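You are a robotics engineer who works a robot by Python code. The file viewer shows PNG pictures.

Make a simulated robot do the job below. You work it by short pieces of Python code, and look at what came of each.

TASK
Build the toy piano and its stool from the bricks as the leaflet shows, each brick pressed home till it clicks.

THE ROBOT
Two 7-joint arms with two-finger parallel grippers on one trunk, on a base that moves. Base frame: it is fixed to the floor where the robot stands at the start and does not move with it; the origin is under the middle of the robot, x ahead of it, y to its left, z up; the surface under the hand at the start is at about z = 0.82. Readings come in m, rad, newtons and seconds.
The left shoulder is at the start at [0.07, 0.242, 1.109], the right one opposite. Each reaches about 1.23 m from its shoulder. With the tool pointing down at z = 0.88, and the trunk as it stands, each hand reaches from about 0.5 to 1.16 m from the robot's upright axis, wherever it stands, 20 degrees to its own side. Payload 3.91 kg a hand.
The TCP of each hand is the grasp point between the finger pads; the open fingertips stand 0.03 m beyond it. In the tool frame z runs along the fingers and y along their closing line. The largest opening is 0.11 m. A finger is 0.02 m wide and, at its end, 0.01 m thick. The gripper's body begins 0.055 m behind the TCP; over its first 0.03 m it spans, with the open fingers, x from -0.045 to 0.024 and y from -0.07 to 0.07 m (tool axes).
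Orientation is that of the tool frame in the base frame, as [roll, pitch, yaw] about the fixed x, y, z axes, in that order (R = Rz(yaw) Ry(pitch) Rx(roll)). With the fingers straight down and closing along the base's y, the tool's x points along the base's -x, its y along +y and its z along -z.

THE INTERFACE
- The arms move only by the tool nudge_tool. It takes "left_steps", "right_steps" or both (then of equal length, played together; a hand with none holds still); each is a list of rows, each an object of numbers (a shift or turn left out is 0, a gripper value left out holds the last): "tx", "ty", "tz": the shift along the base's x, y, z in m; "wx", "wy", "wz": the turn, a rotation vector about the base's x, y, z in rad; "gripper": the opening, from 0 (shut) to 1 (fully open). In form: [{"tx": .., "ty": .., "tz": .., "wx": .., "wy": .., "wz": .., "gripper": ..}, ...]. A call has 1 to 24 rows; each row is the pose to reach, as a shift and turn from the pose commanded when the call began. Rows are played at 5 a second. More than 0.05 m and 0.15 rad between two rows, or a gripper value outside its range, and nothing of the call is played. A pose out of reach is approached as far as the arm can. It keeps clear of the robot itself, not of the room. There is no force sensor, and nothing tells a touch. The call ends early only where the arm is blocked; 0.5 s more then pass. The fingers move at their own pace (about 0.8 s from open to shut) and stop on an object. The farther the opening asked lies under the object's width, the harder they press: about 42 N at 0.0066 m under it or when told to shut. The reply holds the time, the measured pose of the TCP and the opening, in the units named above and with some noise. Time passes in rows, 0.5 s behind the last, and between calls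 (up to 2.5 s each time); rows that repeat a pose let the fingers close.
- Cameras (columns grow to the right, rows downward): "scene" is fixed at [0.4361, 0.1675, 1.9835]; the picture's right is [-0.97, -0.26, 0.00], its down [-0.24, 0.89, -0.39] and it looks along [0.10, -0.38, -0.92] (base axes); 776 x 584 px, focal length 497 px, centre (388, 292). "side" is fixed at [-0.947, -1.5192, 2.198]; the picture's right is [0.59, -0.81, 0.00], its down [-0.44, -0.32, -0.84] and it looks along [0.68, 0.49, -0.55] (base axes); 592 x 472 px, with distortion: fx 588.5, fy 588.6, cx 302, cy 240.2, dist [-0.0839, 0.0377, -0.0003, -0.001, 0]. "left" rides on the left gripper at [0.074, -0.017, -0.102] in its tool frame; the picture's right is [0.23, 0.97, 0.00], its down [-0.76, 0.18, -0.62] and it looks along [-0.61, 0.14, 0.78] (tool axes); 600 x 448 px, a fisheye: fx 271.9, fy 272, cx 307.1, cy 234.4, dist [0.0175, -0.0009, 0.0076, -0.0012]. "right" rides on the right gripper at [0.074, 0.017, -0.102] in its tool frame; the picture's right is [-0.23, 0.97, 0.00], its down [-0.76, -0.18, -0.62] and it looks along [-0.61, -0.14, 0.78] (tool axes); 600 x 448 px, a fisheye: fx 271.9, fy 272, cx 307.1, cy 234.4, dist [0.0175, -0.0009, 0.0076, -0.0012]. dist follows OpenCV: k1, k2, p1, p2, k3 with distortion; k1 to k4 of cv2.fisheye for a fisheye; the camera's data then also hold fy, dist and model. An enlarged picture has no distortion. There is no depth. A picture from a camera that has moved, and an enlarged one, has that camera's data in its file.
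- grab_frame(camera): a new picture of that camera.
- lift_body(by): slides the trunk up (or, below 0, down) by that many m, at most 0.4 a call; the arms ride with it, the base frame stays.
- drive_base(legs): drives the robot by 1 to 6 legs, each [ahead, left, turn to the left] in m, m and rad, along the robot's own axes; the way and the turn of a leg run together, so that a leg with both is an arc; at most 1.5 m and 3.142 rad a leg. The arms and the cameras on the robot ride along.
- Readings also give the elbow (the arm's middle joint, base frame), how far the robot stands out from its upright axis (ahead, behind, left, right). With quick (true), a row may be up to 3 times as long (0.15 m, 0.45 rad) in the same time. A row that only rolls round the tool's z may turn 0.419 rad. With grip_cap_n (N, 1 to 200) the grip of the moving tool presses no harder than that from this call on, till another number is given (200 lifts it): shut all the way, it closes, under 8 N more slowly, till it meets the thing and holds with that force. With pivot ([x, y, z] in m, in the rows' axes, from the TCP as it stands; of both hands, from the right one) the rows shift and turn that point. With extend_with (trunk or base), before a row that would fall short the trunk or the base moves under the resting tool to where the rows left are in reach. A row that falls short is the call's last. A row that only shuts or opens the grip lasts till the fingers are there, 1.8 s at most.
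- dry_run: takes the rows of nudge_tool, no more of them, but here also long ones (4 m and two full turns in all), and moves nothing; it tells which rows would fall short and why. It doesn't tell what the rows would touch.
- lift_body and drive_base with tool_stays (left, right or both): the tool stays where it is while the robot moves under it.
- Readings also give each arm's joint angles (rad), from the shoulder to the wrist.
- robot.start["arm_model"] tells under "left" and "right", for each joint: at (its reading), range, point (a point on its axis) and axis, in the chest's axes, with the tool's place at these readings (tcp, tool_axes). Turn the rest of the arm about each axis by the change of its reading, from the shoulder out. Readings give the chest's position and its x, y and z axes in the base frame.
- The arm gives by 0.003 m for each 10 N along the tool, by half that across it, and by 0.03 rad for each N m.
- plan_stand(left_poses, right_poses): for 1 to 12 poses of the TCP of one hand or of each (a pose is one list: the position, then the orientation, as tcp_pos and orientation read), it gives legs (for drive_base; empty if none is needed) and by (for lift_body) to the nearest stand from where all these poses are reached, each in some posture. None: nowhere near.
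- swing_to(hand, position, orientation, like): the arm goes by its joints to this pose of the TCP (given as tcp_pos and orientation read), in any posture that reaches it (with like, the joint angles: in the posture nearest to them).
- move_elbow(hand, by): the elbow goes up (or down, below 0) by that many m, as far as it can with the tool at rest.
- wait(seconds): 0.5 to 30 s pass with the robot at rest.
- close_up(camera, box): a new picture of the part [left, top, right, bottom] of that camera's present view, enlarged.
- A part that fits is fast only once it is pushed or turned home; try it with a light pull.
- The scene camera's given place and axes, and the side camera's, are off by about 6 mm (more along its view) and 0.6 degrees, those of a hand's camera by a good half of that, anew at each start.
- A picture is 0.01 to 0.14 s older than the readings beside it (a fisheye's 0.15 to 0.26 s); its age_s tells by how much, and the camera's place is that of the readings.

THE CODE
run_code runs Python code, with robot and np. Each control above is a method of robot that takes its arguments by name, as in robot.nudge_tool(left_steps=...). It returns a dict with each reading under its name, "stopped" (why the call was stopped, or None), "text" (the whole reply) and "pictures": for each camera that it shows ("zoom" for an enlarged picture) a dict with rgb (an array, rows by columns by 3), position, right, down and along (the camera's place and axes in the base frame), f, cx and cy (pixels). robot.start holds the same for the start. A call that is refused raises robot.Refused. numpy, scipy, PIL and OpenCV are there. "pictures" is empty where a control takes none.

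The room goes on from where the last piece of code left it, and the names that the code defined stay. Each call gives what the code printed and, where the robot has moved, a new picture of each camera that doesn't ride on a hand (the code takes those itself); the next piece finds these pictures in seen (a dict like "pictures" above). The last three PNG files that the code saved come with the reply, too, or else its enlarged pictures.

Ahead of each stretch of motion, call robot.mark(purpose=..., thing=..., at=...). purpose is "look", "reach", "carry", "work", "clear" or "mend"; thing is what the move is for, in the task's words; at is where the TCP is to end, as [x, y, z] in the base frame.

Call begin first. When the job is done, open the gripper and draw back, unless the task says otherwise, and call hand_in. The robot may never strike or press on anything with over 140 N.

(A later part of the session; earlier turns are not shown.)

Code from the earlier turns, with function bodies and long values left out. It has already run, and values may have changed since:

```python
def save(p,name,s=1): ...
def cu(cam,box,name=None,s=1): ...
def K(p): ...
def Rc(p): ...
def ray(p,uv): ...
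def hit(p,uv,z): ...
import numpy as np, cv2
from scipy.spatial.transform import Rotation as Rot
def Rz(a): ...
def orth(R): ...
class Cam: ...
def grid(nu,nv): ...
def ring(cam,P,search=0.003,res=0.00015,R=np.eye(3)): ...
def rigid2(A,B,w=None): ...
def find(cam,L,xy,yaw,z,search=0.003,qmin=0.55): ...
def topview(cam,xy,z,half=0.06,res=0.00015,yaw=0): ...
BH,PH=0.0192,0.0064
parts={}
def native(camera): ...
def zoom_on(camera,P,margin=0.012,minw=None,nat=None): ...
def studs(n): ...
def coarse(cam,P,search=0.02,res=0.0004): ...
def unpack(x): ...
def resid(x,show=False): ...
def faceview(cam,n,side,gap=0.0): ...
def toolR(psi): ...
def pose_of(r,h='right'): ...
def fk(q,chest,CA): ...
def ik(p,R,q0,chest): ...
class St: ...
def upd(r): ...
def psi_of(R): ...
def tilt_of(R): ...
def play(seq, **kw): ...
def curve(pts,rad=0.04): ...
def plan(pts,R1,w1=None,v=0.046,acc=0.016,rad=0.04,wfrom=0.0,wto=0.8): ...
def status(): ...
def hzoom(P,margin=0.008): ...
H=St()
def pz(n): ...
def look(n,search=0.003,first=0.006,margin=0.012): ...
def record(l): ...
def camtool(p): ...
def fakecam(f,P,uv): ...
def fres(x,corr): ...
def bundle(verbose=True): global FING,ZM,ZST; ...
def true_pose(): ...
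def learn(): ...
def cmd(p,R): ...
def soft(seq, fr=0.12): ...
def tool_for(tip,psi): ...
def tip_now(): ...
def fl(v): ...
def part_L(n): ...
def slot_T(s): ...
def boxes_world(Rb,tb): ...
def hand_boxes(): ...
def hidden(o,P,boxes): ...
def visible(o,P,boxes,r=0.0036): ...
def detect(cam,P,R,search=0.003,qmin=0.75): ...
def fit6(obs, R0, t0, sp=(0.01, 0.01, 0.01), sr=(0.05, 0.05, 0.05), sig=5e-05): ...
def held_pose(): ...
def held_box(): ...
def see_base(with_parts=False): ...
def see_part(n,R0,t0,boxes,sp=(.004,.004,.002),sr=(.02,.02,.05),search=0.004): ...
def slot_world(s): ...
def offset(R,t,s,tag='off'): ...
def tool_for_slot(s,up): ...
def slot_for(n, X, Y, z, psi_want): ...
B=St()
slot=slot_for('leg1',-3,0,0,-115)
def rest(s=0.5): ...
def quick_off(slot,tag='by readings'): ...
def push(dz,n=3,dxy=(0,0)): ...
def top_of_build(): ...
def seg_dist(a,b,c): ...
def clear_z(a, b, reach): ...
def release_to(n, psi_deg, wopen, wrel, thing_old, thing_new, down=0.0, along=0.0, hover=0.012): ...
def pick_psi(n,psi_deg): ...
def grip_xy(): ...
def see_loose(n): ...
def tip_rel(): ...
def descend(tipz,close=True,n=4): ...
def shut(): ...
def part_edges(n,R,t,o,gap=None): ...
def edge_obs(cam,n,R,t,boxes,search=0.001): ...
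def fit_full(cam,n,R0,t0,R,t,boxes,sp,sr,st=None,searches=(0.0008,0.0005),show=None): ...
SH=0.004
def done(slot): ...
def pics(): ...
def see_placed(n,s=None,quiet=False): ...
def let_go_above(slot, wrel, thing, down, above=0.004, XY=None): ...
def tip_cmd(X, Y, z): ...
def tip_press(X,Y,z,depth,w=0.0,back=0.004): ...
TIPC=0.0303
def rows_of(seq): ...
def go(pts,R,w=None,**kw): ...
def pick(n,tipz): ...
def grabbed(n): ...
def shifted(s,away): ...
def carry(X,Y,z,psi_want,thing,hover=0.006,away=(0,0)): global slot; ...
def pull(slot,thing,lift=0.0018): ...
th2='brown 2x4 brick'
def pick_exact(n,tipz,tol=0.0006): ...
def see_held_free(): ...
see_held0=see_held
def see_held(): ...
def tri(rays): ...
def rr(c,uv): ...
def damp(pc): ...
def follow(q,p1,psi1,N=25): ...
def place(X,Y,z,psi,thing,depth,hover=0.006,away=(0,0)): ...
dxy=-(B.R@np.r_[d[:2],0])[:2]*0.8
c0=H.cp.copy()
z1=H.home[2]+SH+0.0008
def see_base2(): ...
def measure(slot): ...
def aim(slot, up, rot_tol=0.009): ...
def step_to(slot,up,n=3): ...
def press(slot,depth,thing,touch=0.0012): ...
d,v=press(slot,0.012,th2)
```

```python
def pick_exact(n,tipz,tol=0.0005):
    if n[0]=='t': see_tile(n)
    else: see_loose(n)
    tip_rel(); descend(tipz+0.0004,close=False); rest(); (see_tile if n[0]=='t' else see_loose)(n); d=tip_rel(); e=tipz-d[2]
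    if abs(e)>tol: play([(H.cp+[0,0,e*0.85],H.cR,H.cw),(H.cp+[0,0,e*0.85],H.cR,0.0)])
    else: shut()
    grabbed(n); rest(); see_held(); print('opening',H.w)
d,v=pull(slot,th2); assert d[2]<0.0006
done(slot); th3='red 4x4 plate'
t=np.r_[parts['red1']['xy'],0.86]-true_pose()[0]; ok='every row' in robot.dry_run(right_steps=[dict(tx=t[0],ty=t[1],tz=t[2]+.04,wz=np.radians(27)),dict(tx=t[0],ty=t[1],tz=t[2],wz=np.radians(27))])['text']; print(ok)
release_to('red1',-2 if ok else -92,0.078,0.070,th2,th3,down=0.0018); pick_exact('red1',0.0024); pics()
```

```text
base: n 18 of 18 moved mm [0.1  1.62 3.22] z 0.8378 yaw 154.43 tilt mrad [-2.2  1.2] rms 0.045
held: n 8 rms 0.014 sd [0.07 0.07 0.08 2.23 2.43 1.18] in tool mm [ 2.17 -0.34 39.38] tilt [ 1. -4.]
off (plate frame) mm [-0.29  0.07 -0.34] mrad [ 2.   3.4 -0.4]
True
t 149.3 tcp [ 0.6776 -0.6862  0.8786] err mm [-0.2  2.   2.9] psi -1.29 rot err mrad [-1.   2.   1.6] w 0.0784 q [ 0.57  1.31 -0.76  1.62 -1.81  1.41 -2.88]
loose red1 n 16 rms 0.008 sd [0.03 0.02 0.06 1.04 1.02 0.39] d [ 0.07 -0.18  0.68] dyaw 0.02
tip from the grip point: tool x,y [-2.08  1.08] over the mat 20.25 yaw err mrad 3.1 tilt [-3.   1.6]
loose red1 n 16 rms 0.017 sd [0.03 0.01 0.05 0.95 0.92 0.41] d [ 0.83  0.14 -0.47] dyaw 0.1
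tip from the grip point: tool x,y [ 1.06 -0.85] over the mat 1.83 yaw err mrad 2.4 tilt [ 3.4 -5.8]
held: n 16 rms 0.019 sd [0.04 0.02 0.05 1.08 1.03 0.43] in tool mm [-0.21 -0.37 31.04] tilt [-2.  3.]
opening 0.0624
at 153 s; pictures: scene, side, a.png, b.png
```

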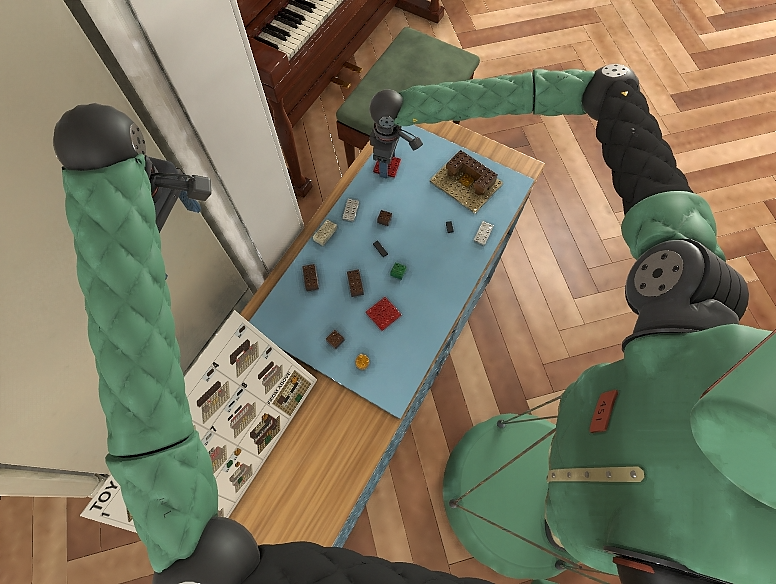

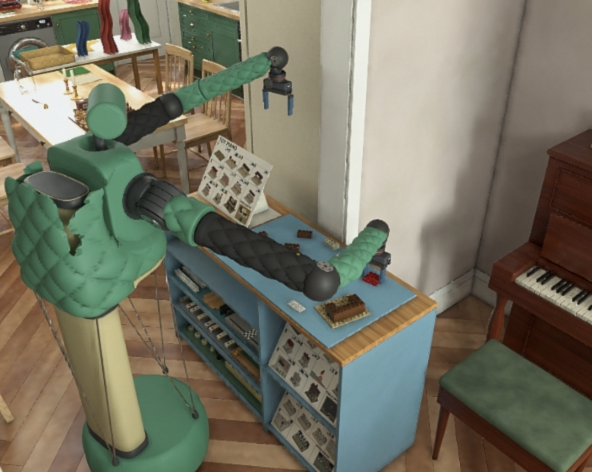

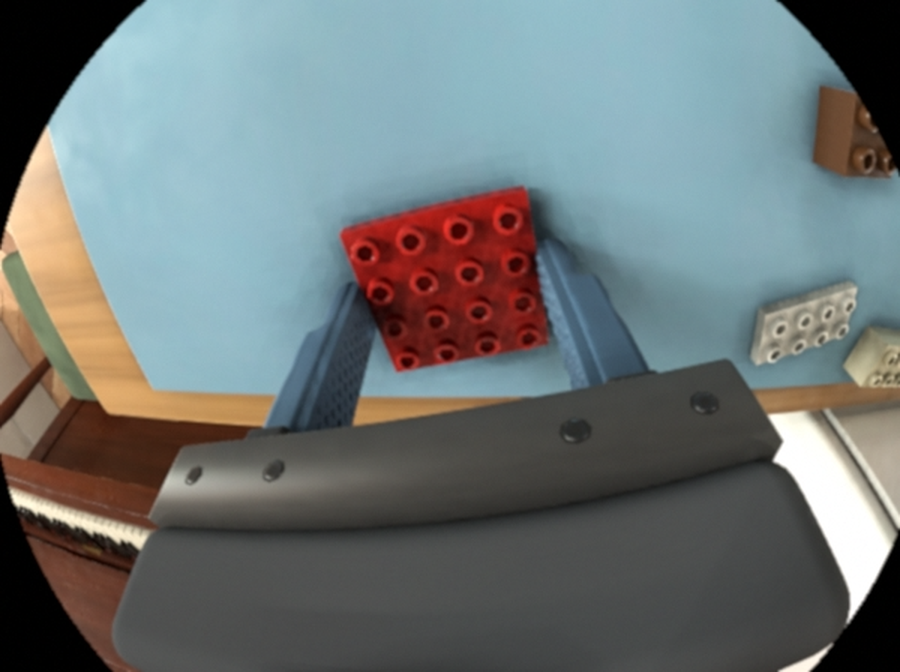

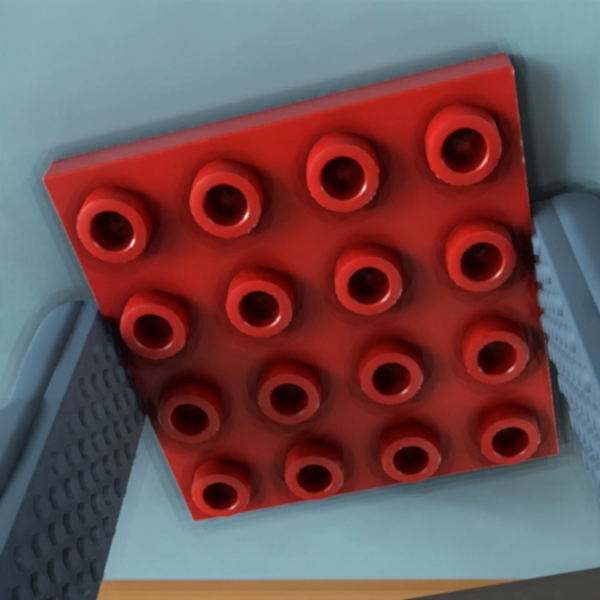

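```python
d,v=place(-2,1,2*BH,-25,th3,0.016); see_placed('red1',slot); pics()
```

```text
slot (-2, 1, 0.0384, 0.0)
base: n 32 of 35 moved mm [-0.89 -1.37  0.87] z 0.8352 yaw 154.4 tilt mrad [0.2 0.3] rms 0.057
held: n 16 rms 0.017 sd [0.03 0.03 0.06 1.07 1.05 0.43] in tool mm [-0.28 -0.36 31.  ] tilt [-2.  5.]
off (plate frame) mm [-0.74 -0.46  9.94] mrad [6.8 1.7 0.3]
base: n 31 of 33 moved mm [-1.    0.53  0.64] z 0.8359 yaw 154.37 tilt mrad [0.9 0.6] rms 0.06
held: n 16 rms 0.019 sd [0.03 0.03 0.06 1.09 1.05 0.43] in tool mm [-0.26 -0.36 30.99] tilt [-2.  5.]
off (plate frame) mm [-1.54 -0.34  4.34] mrad [3.4 1.1 1. ]
on top of the studs
base: n 31 of 33 moved mm [ 1.37  0.92 -0.71] z 0.8352 yaw 154.39 tilt mrad [-3.1  0.7] rms 0.063
held: n 16 rms 0.018 sd [0.03 0.03 0.06 1.08 1.05 0.43] in tool mm [-0.27 -0.36 30.99] tilt [-2.  5.]
off (plate frame) mm [ 0.16 -0.36  5.19] mrad [6.2 0.5 0.2]
base: n 30 of 32 moved mm [ 0.2   0.   -1.31] z 0.8338 yaw 154.57 tilt mrad [-1.3  0.3] rms 0.059
held: n 16 rms 0.018 sd [0.03 0.03 0.06 1.08 1.05 0.43] in tool mm [-0.26 -0.36 30.99] tilt [-2.  5.]
off (plate frame) mm [-0.04  0.11  3.4 ] mrad [ 6.8  1.3 -2.3]
base: n 31 of 33 moved mm [-0.27 -0.05  1.68] z 0.8355 yaw 154.6 tilt mrad [-1.1  2.3] rms 0.063
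held: n 16 rms 0.015 sd [0.03 0.03 0.05 1.06 1.05 0.42] in tool mm [-0.24 -0.38 30.67] tilt [4. 3.]
off (plate frame) mm [-0.08  0.16  0.13] mrad [ 5.6  6.8 -2.6]
t 161.3 tcp [ 0.4696 -0.7203  0.9041] err mm [-1.3  0.8 18.3] psi -25.42 rot err mrad [-2.4  2.1  5.3] w 0.0624 q [ 0.35  1.8  -0.94  1.95 -1.58  0.95 -2.46]
red1 studs 16 free fit mm [-0.07  0.14  0.18] | gap if centred mm 0.27 tilt [ 6. -4.] rms 0.021
at 161 s; pictures: scene, side, a.png, b.png
```

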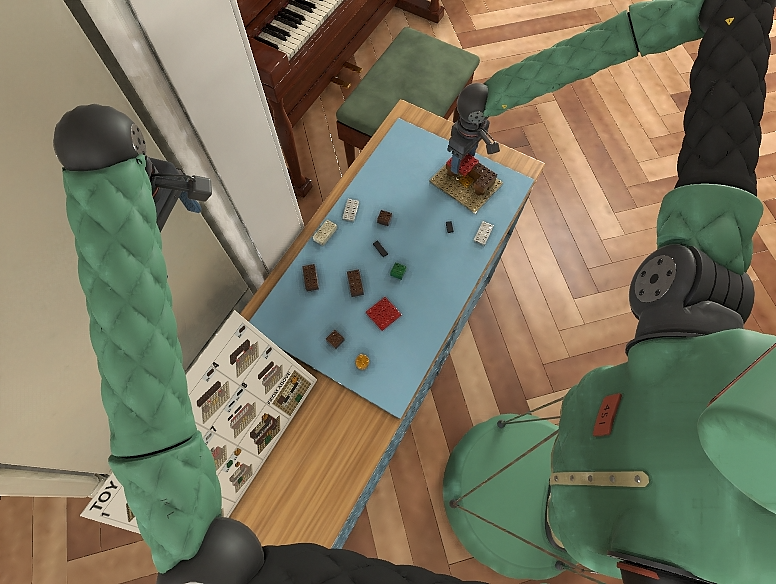

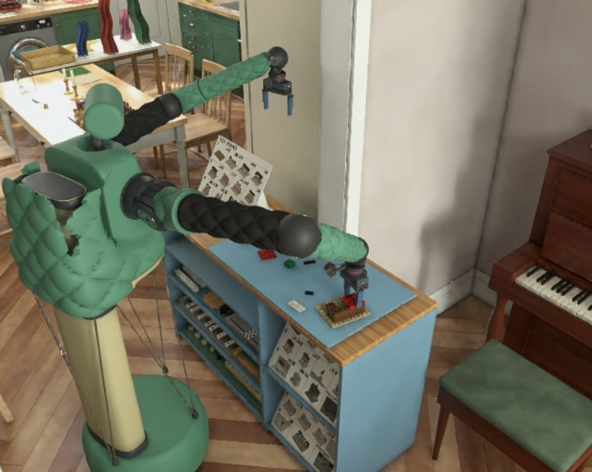

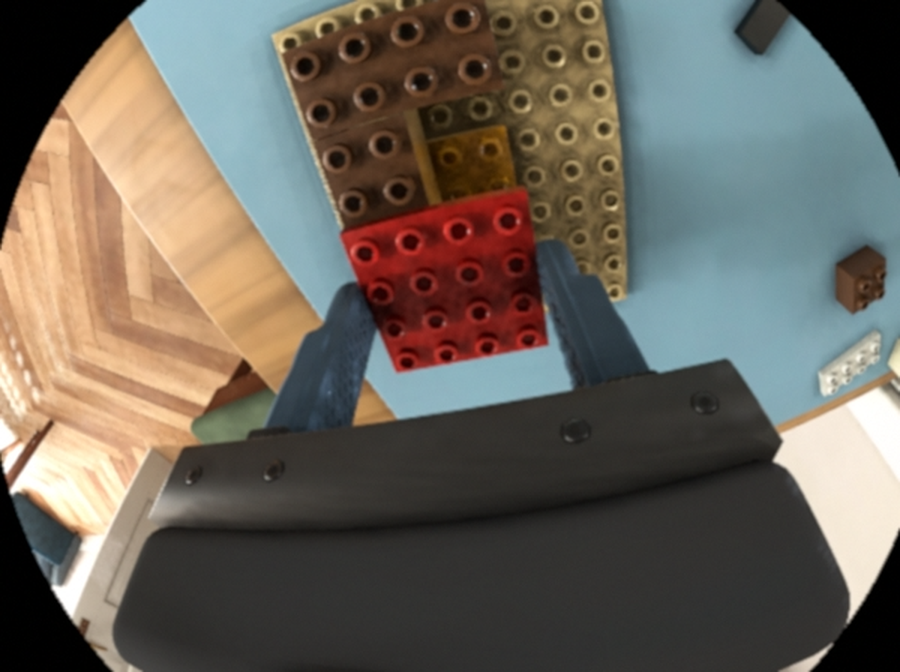

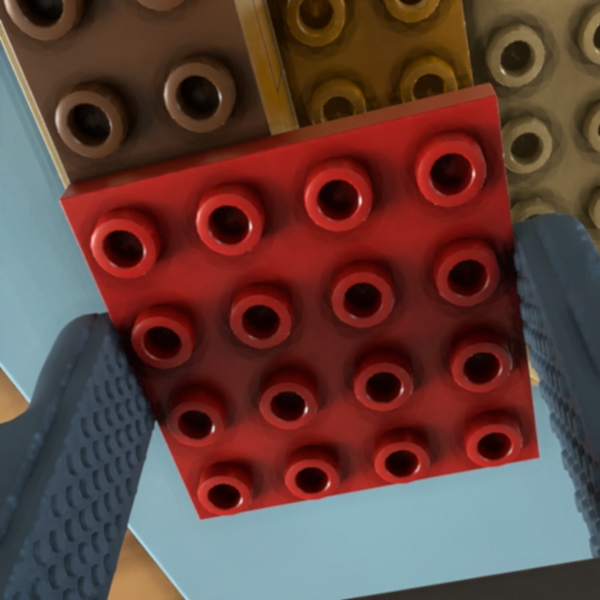

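```python
push(-0.005,2); d,v=measure(slot); status(); see_placed('red1',slot); see_placed('b6'); see_placed('b3')
native('side'); c=zoom_on('side',slot_world(slot)[1],0.05); save(c.p,'a.png',2)
```

```text
base: n 31 of 33 moved mm [-1.18 -0.62 -0.42] z 0.8351 yaw 154.52 tilt mrad [1.  0.6] rms 0.062
held: n 16 rms 0.016 sd [0.03 0.03 0.05 1.05 1.03 0.42] in tool mm [-0.13 -0.38 30.06] tilt [-1.  0.]
off (plate frame) mm [-0.09  0.15  0.04] mrad [ 1.4  3.6 -2.4]
t 162.4 tcp [ 0.4691 -0.7206  0.9036] err mm [-1.8  0.5 22.8] psi -25.47 rot err mrad [-2.4  2.1  4.3] w 0.0627 q [ 0.35  1.8  -0.94  1.95 -1.57  0.95 -2.46]
red1 studs 16 free fit mm [-0.07  0.13  0.11] | gap if centred mm 0.2 tilt [3. 0.] rms 0.021
b6 studs 8 free fit mm [-0.05  0.07  0.1 ] | gap if centred mm 0.14 tilt [-2. -2.] rms 0.017
b3 studs 4 free fit mm [ 0.05  0.11 -0.01] | gap if centred mm 0.08 tilt [3. 1.] rms 0.017
at 162 s; pictures: scene, side, a.png
```

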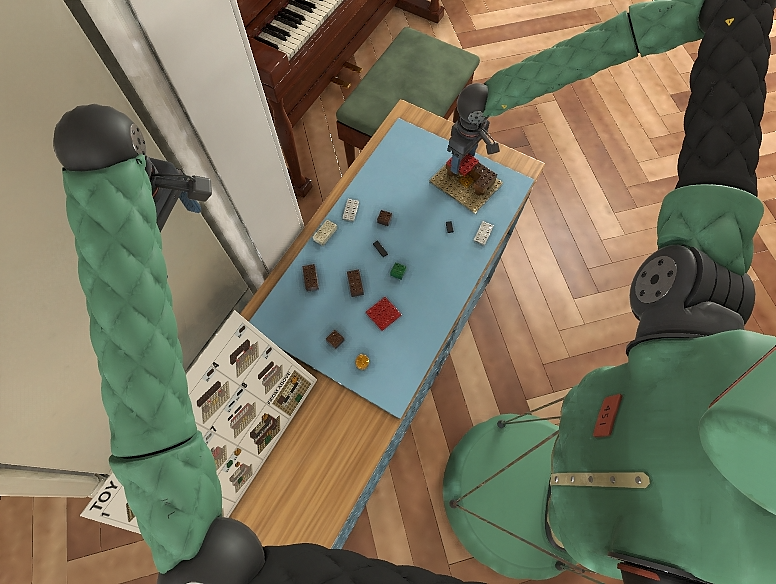

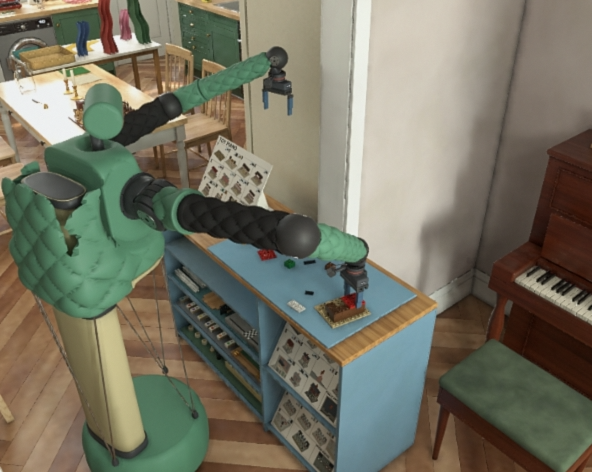

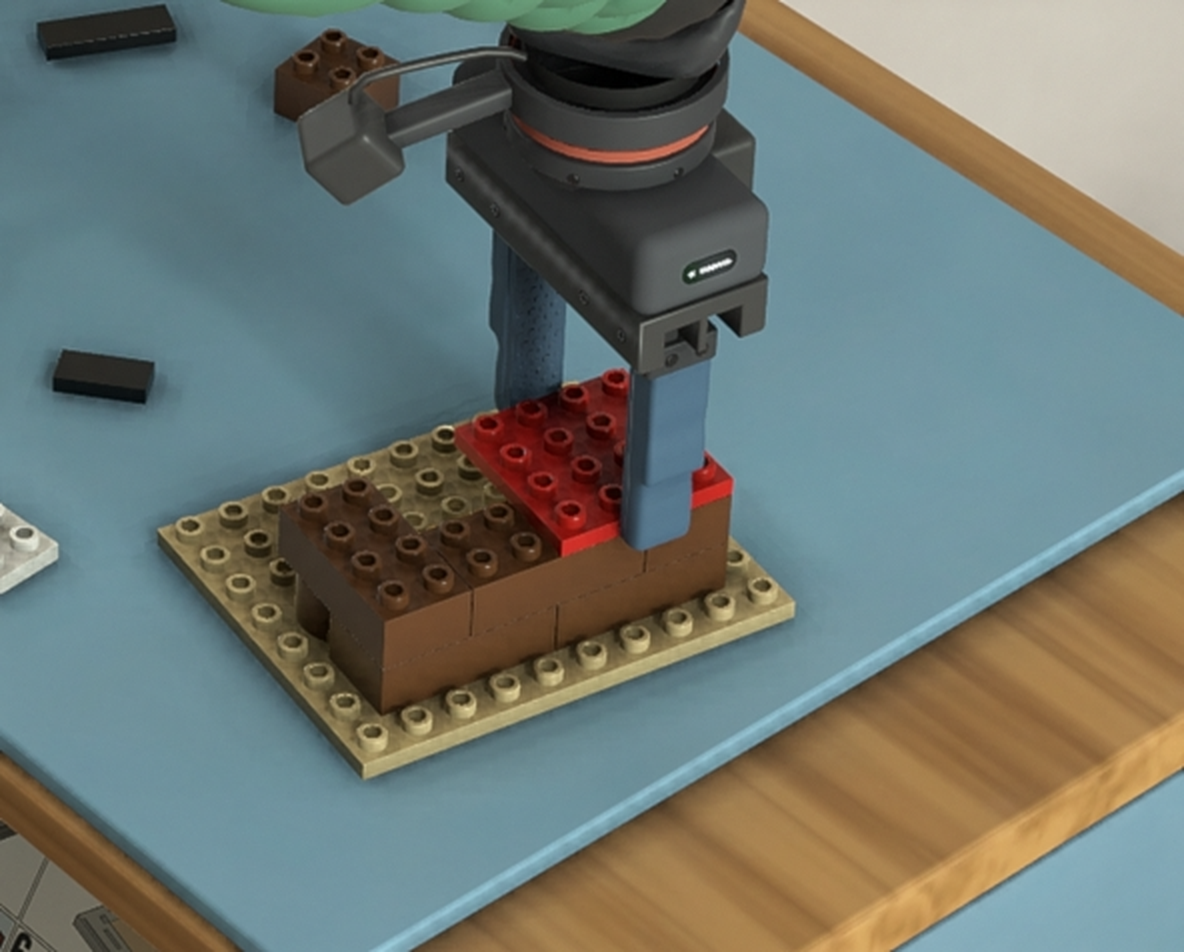

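```python
d,v=pull(slot,th3,0.001); assert d[2]<0.0006
done(slot)
release_to('red2',-35,0.078,0.070,th3,th3,down=0.0018); pick_exact('red2',0.0026); assert 0.060<H.w<0.064
d,v=place(2,1,2*BH,-25,th3,0.019,hover=PH+0.005,away=(0.0012,0)); see_placed('red2',slot); see_placed('red1'); pics()
```

```text
base: n 30 of 32 moved mm [1.38 1.   2.17] z 0.8373 yaw 154.44 tilt mrad [-2.4  1.3] rms 0.063
held: n 16 rms 0.017 sd [0.03 0.03 0.05 1.06 1.04 0.43] in tool mm [-0.13 -0.39 30.12] tilt [-1.  1.]
off (plate frame) mm [-0.07  0.13  0.08] mrad [ 2.   3.7 -1.8]
t 168.9 tcp [ 0.5652 -0.2571  0.8822] err mm [-2.7  0.6  5. ] psi -34.24 rot err mrad [-0.7 -3.5  1.8] w 0.0775 q [ 0.58  0.95 -0.88  2.23 -2.11  1.72 -1.51]
loose red2 n 16 rms 0.007 sd [0.02 0.03 0.06 1.03 1.02 0.39] d [-0.8  -0.03  0.31] dyaw 0.06
tip from the grip point: tool x,y [-0.64 -0.87] over the mat 23.95 yaw err mrad 6.9 tilt [-0.  -5.3]
loose red2 n 16 rms 0.019 sd [0.03 0.03 0.05 0.96 0.96 0.4 ] d [-0.57 -0.13  0.35] dyaw -0.07
tip from the grip point: tool x,y [-0.84  0.6 ] over the mat 1.39 yaw err mrad -1.5 tilt [-2.6  3.9]
held: n 16 rms 0.022 sd [0.03 0.03 0.06 1.12 1.12 0.43] in tool mm [ 1.54 -0.37 31.62] tilt [ 5. -2.]
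opening 0.0625
slot (2, 1, 0.0384, 0.0)
base: n 19 of 19 moved mm [-0.51 -0.79 -0.26] z 0.8341 yaw 154.19 tilt mrad [-2.4  0.7] rms 0.027
held: n 16 rms 0.017 sd [0.03 0.03 0.05 1.1  1.07 0.42] in tool mm [ 1.6  -0.37 31.63] tilt [ 4. -3.]
off (plate frame) mm [ 1.95 -0.17 13.15] mrad [-2.  -0.   5.5]
base: n 16 of 16 moved mm [-0.42  0.2   1.09] z 0.8352 yaw 154.13 tilt mrad [-2.5  4.4] rms 0.036
held: n 16 rms 0.017 sd [0.03 0.03 0.06 1.1  1.09 0.42] in tool mm [ 1.6  -0.33 31.53] tilt [ 5. -3.]
off (plate frame) mm [-0.52 -0.3   7.96] mrad [-6.7 -2.2  6.5]
base: n 16 of 16 moved mm [0.83 0.9  1.23] z 0.8364 yaw 154.46 tilt mrad [-2.4  3.7] rms 0.038
held: n 16 rms 0.017 sd [0.03 0.03 0.06 1.1  1.08 0.43] in tool mm [ 1.6  -0.36 31.61] tilt [ 4. -3.]
off (plate frame) mm [-0.23  0.13  3.11] mrad [-4.6 -0.4  0.1]
base: n 20 of 20 moved mm [ 0.5  -1.   -1.78] z 0.8346 yaw 154.5 tilt mrad [-0.5 -1.4] rms 0.029
held: n 16 rms 0.017 sd [0.03 0.03 0.05 1.1  1.06 0.42] in tool mm [ 1.79 -0.34 30.12] tilt [ 3. -0.]
off (plate frame) mm [-0.13 -0.06 -0.18] mrad [ 3.   2.2 -0.9]
t 180.6 tcp [ 0.4136 -0.6936  0.9034] err mm [-2.6  0.6 19.6] psi -25.59 rot err mrad [-0.1 -0.2  2.1] w 0.0625 q [ 0.33  1.9  -1.02  2.07 -1.6   0.84 -2.4 ]
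red2 studs 16 free fit mm [-0.1  -0.03 -0.24] | gap if centred mm -0.16 tilt [ 0. -4.] rms 0.017
red1 studs 4 free fit mm [ 0.07 -0.05  0.07] | gap if centred mm 0.11 tilt [ 3. -2.] rms 0.005
at 181 s; pictures: scene, side, a.png, b.png
```

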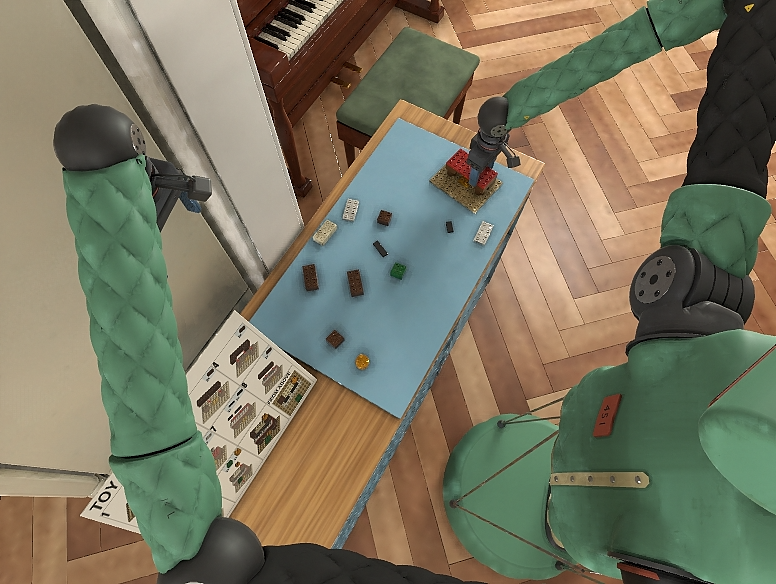

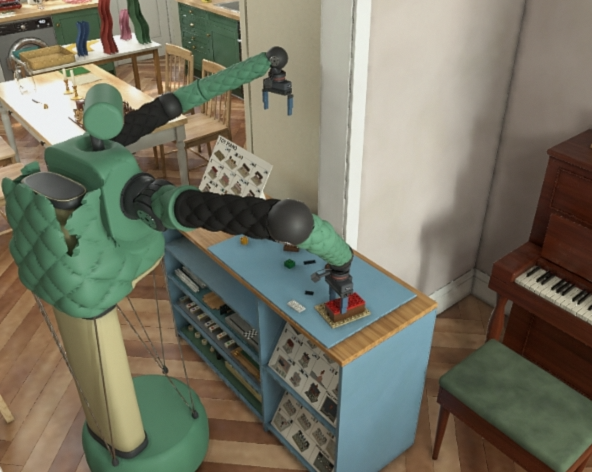

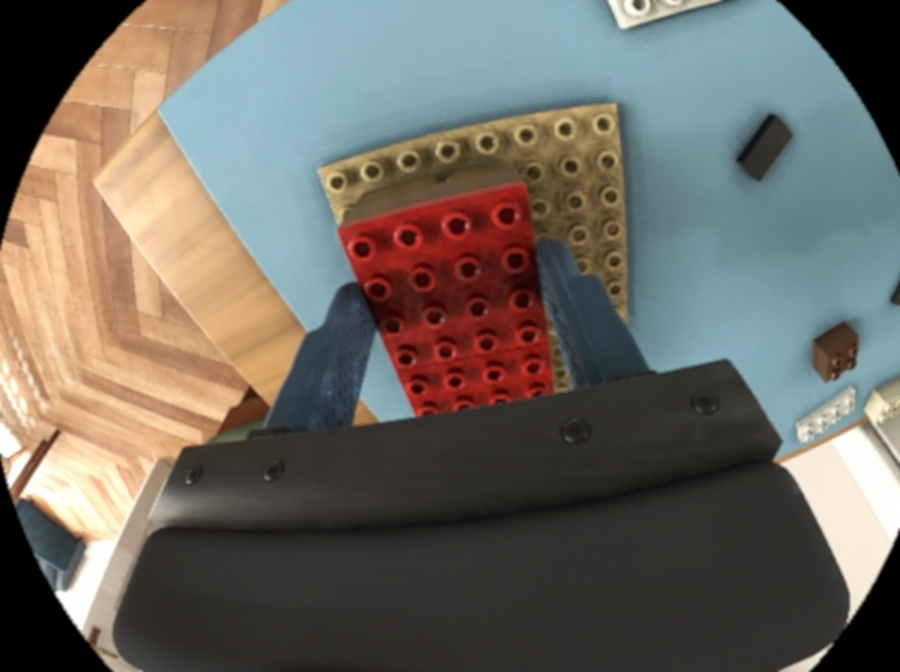

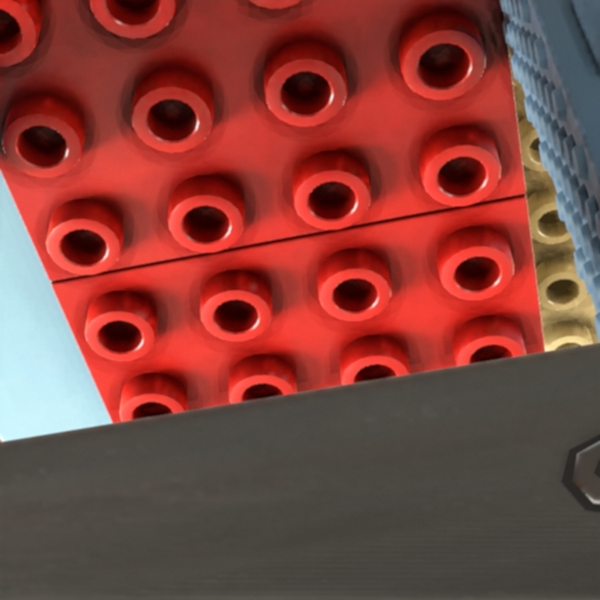

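```python
d,v=pull(slot,th3,0.0005); assert d[2]<0.0006
done(slot); th4='white 2x4 plate (keys)'
release_to('w2',-101,0.046,0.070,th3,th4,down=0.0018); pick_exact('w2',0.0037); pics()
```

```text
base: n 18 of 18 moved mm [-0.49  0.31  2.85] z 0.8375 yaw 154.45 tilt mrad [-1.9 -3.6] rms 0.027
held: n 16 rms 0.018 sd [0.03 0.03 0.06 1.1  1.08 0.43] in tool mm [ 1.8  -0.38 30.21] tilt [3. 0.]
off (plate frame) mm [-0.15 -0.01 -0.29] mrad [ 2.4  0.7 -0.8]
t 186.7 tcp [ 0.3696 -0.547   0.8789] err mm [-2.3  0.8  1. ] psi -100.65 rot err mrad [-6.1  2.5  1.7] w 0.0454 q [ 0.34  1.82 -1.06  2.35 -1.95  0.91 -0.64]
loose w2 n 8 rms 0.033 sd [0.04 0.07 0.13 1.67 1.75 0.7 ] d [1.24 1.32 0.79] dyaw -0.06
tip from the grip point: tool x,y [-2.08  0.37] over the mat 21.29 yaw err mrad 2.9 tilt [-4.5  2.6]
loose w2 n 8 rms 0.027 sd [0.04 0.07 0.12 1.59 1.69 0.66] d [-1.39 -1.82  0.67] dyaw 0.06
tip from the grip point: tool x,y [ 0.51 -0.28] over the mat 5.76 yaw err mrad -2.4 tilt [4.6 1.9]
held: n 8 rms 0.036 sd [0.06 0.1  0.16 2.48 3.01 0.74] in tool mm [ 0.81 -0.29 33.42] tilt [11. -4.]
held (free): n 8 rms 0.033 sd [0.06 0.1  0.16 2.68 3.54 0.77] in tool mm [ 0.75 -0.27 33.53] tilt [13. -6.]
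opening 0.0307
at 190 s; pictures: scene, side, a.png, b.png
```

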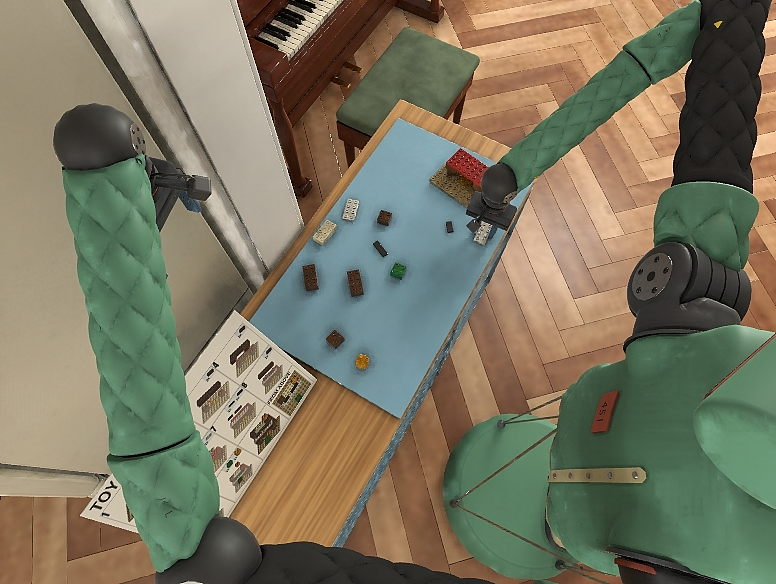

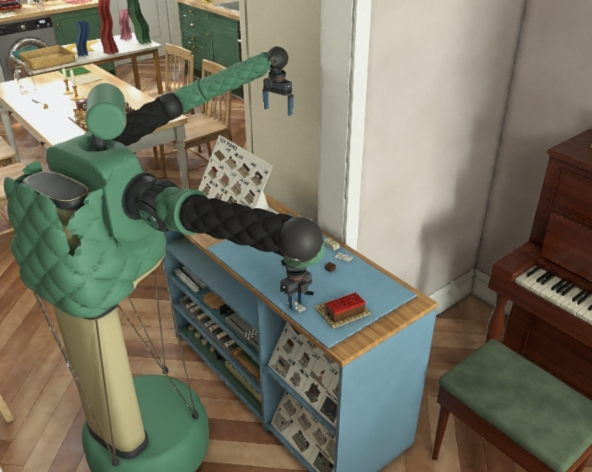

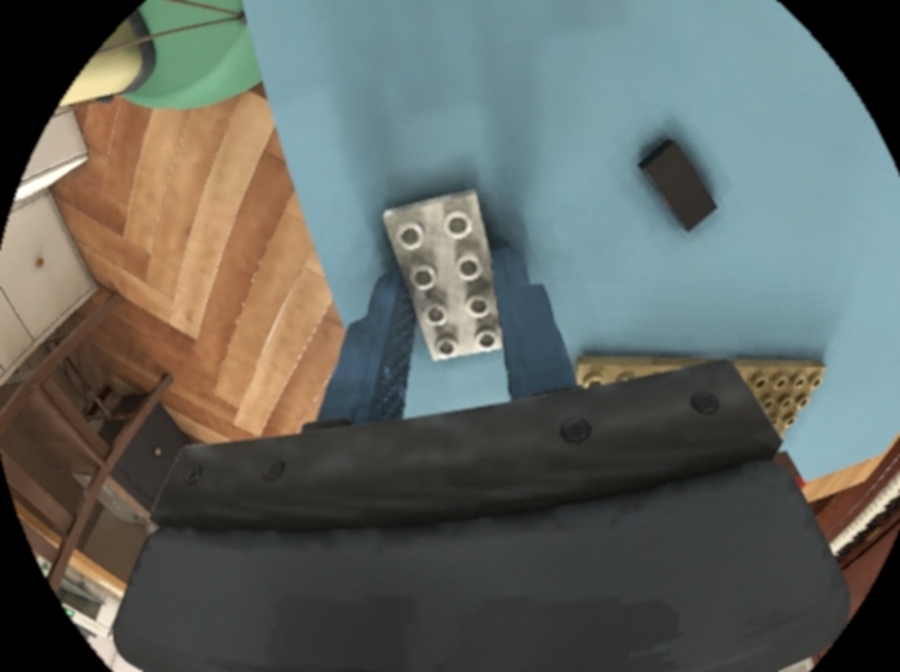

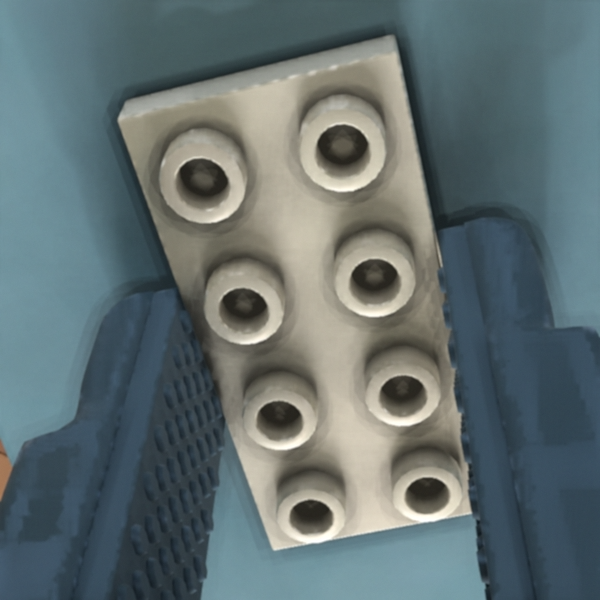

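```python
def edge_check():
    n=H.held; R,t=held_pose(); p,Rt=true_pose(); q=parts[n]
    cam=hzoom(t+np.array([[a*q['nu']*.008,b*.008*q['nv'],q['h']] for a in(-1,1) for b in(-1,1)])@R.T,0.005)
    R1,t1=fit_full(cam,n,R,t,R,t,hand_boxes(),(.002,.002,.0003),(.004,.004,.02)); print(fit_full.info,'shift in tool mm',(Rt.T@(t1-t)*1e3).round(2),(Rt.T@Rot.from_matrix(R1@R.T).as_rotvec()*1e3).round(1))
edge_check()
def see_held():
    R,t=see_held0()
    if H.held[0]!='t' and float(see_part.info.split()[3])>0.05: R,t=see_held_free()
    return R,t
ZW=2*BH+PH
d,v=place(-2,0,ZW,-25,th4,0.009); see_placed('w2',slot); pics()
```

```text
edges {0: (23, -0.0), 1: (3, -0.0), 3: (17, -0.12), 7: (20, 0.01)} sd [0.09 0.08 0.2  3.16 3.87 2.31] shift in tool mm [ 0.09 -0.15  0.06] [ 0.2  1.3 -2.6]
slot (-2, 0, 0.0448, 0.0)
base: n 41 of 42 moved mm [0.1  0.39 0.45] z 0.8348 yaw 154.35 tilt mrad [ 1.4 -2.6] rms 0.059
held: n 8 rms 0.026 sd [0.08 0.07 0.15 2.8  2.42 0.69] in tool mm [ 0.68 -0.39 33.69] tilt [11. -0.]
off (plate frame) mm [ 0.83 -0.29  8.17] mrad [ 9.   7.3 -2.3]
base: n 40 of 41 moved mm [ 0.25 -0.29 -0.48] z 0.8343 yaw 154.49 tilt mrad [-0.2 -0.2] rms 0.063
held: n 8 rms 0.033 sd [0.08 0.07 0.16 2.89 2.54 0.7 ] in tool mm [ 0.67 -0.39 33.67] tilt [11. -0.]
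off (plate frame) mm [-0.18  0.1   3.44] mrad [ 8.5  8.2 -2.4]
base: n 40 of 41 moved mm [0.69 1.07 0.43] z 0.8348 yaw 154.44 tilt mrad [-0.1 -0.1] rms 0.061
held: n 8 rms 0.034 sd [0.08 0.07 0.15 2.91 2.51 0.7 ] in tool mm [ 0.71 -0.36 33.6 ] tilt [10.  0.]
off (plate frame) mm [-0.17  0.16  0.47] mrad [11.8  7.8 -2.1]
t 196.3 tcp [ 0.4779 -0.7065  0.9147] err mm [-2.1  0.9 12.3] psi -25.87 rot err mrad [-10.4  -2.5  -1.1] w 0.0307 q [ 0.35  1.8  -0.9   1.98 -1.59  1.   -2.41]
w2 studs 8 free fit mm [-0.09  0.14  0.51] | gap if centred mm 0.66 tilt [ 5. -3.] rms 0.036
at 196 s; pictures: scene, side, a.png, b.png
```

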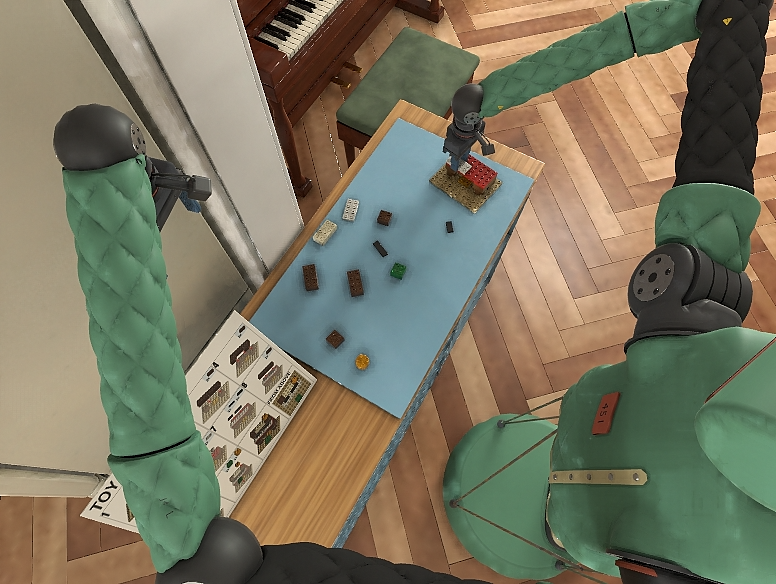

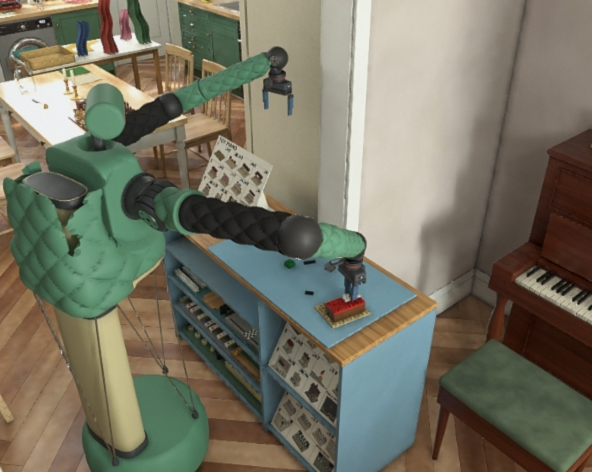

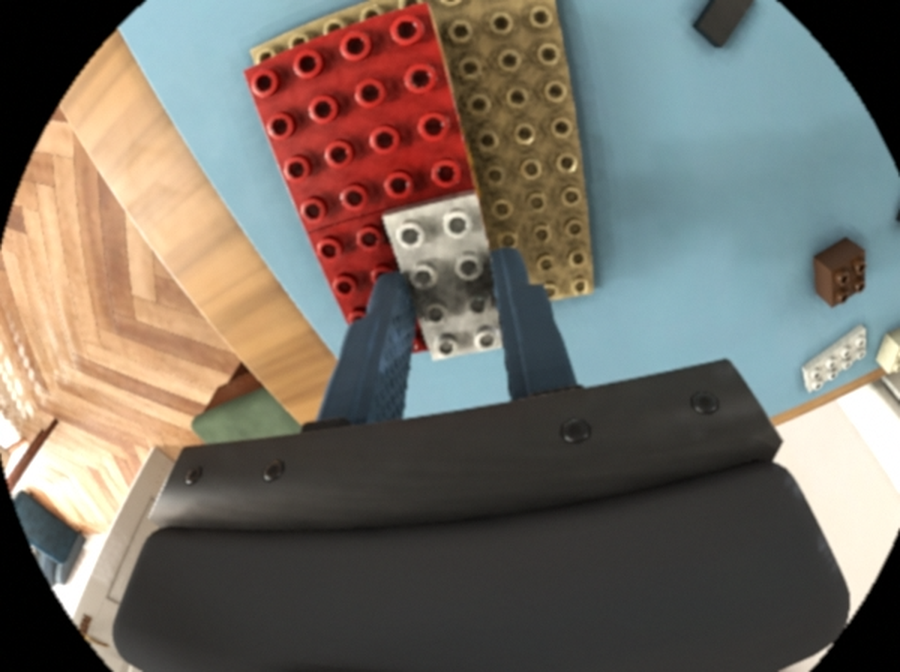

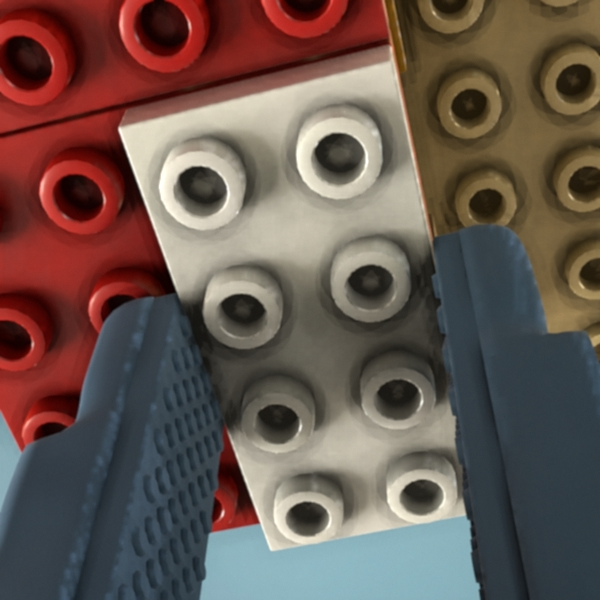

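```python
def finish_by_tips(slot,thing,gap,depth,wrel,wpress=0.006,wnext=0.046,rise=0.016):
    n=H.held; q=parts[n]; top=q['h']+(0 if n[0]=='t' else SH); h=H.home.copy(); R=H.cR
    zt=h[2]+top-(H.ht[2]-TIPC); at=lambda z: np.r_[h[:2],z]; zf=h[2]+gap+0.0003
    robot.mark(purpose='work',thing=thing+': press home with the fingertips',at=fl(true_pose()[0]+[0,0,top-gap-(H.ht[2]-TIPC)]))
    seq=[(at((H.cp[2]+zf)/2),R,0.0),(at(zf),R,0.0),(at(zf),R,wrel),(at((zf+zt)/2+0.003),R,wrel),(at(zt+gap+0.004),R,wrel),(at(zt+gap+0.004),R,wpress)]
    seq+=[(at(z),R,wpress) for z in np.linspace(zt+gap,zt-depth,int(depth/0.0035)+2)]; seq.append(seq[-1])
    play(seq); done(slot); H.held=None
    robot.mark(purpose='clear',thing=thing,at=fl(true_pose()[0]+[0,0,rise]))
    play([(at(zt-depth*.4),R,wpress),(at(zt+0.004),R,wpress),(at(zt+rise*.8),R,wnext),(at(zt+rise),R,wnext)]); rest(); see_base(False); return see_placed(n)
finish_by_tips(slot,th4,0.0005,0.014,0.037); pics(); see_placed('red2')
```

```text
base: n 22 of 22 moved mm [-0.21 -5.25 -1.03] z 0.8333 yaw 153.47 tilt mrad [-5.  2.] rms 0.037
w2 studs 8 free fit mm [-0.2   0.12  0.41] | gap if centred mm 0.75 tilt [-6. -0.] rms 0.02
red2 studs 16 free fit mm [-0.18  0.13  0.51] | gap if centred mm 0.67 tilt [-11.  -1.] rms 0.022
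at 202 s; pictures: scene, side, a.png, b.png
```

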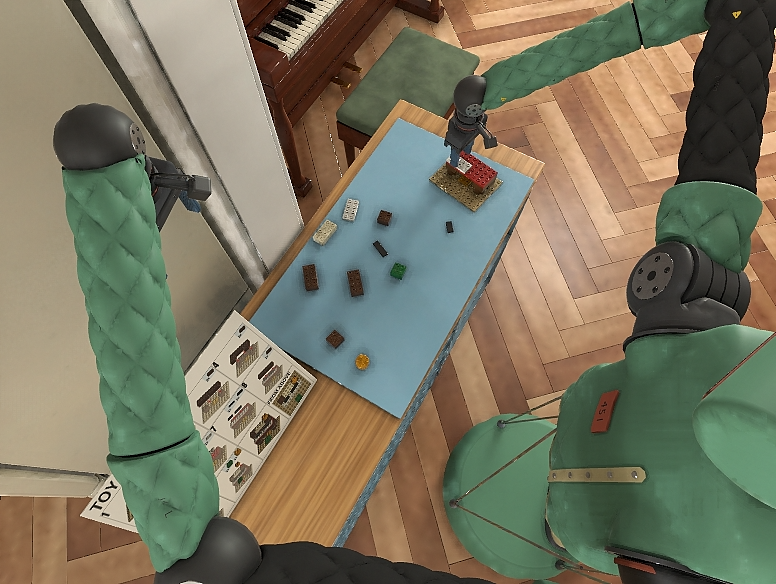

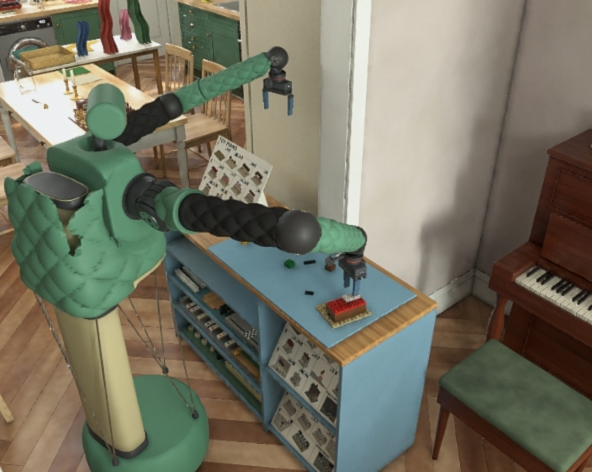

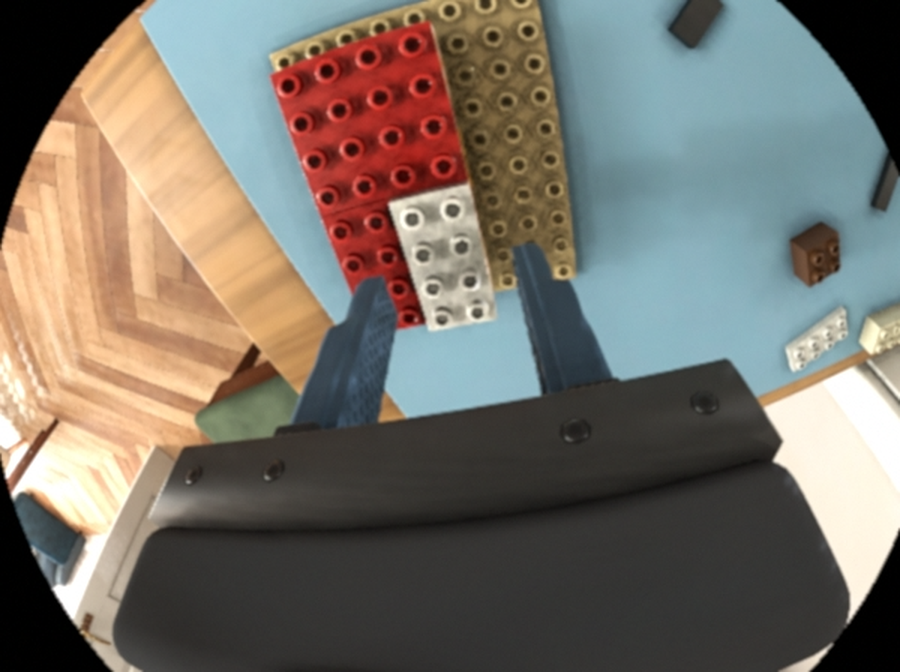

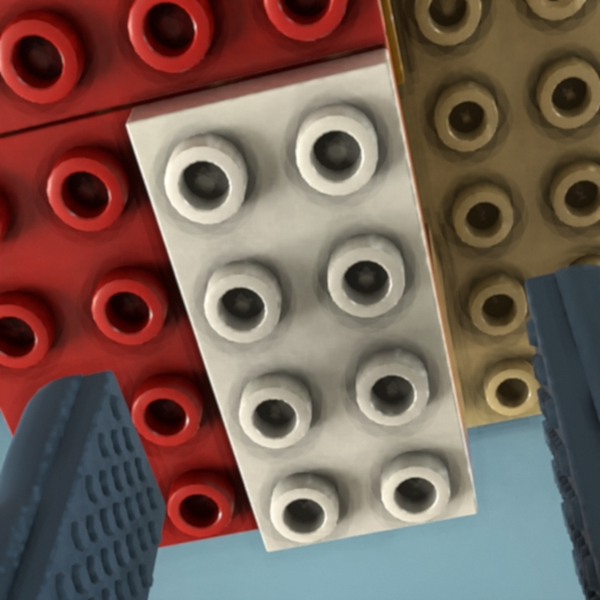

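```python
src=open('lib7.py').read(); i=src.index('def see_base'); j=src.index('def see_part')
f=src[i:j].replace("def see_base(with_parts=False):","def see_base(with_parts=False,skip=(),only_parts=False):").replace("if n[0]!='t': Rs","if n[0]!='t' and n not in skip: Rs").replace("L=grid(10,8)+[0,0,SH]\n","L=grid(10,8)+[0,0,SH]\n    if only_parts: L=L[:0]\n")
exec(f)
see_base(True,skip=('w2',)); see_placed('w2'); see_placed('red1'); see_placed('red2')
see_base(True,skip=('w2',),only_parts=True); see_placed('w2'); see_placed('red1'); see_placed('red2')
native('side'); c=zoom_on('side',slot_world(slot)[1],0.05); save(c.p,'a.png',2)
native('scene'); c=zoom_on('scene',slot_world(slot)[1],0.05); save(c.p,'b.png',1.5)
```

```text
base: n 41 of 43 moved mm [-0.14 -0.1   0.33] z 0.8337 yaw 153.5 tilt mrad [0.2 0.9] rms 0.065
w2 studs 8 free fit mm [-0.    0.05  0.29] | gap if centred mm 0.31 tilt [ 2. -1.] rms 0.013
red1 studs 5 free fit mm [0.03 0.03 0.23] | gap if centred mm 0.22 tilt [2. 3.] rms 0.009
red2 studs 16 free fit mm [-0.02  0.03 -0.02] | gap if centred mm 0.01 tilt [-1. -3.] rms 0.013
base: n 21 of 21 moved mm [-0.03 -0.27 -0.1 ] z 0.8335 yaw 153.42 tilt mrad [1.5 5.1] rms 0.02
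w2 studs 8 free fit mm [0.02 0.02 0.19] | gap if centred mm 0.16 tilt [1. 1.] rms 0.009
red1 studs 5 free fit mm [ 0.05 -0.06  0.17] | gap if centred mm 0.06 tilt [2. 2.] rms 0.008
red2 studs 16 free fit mm [ 0.02 -0.    0.02] | gap if centred mm 0.01 tilt [-2. -0.] rms 0.014
at 202 s; pictures: a.png, b.png
```

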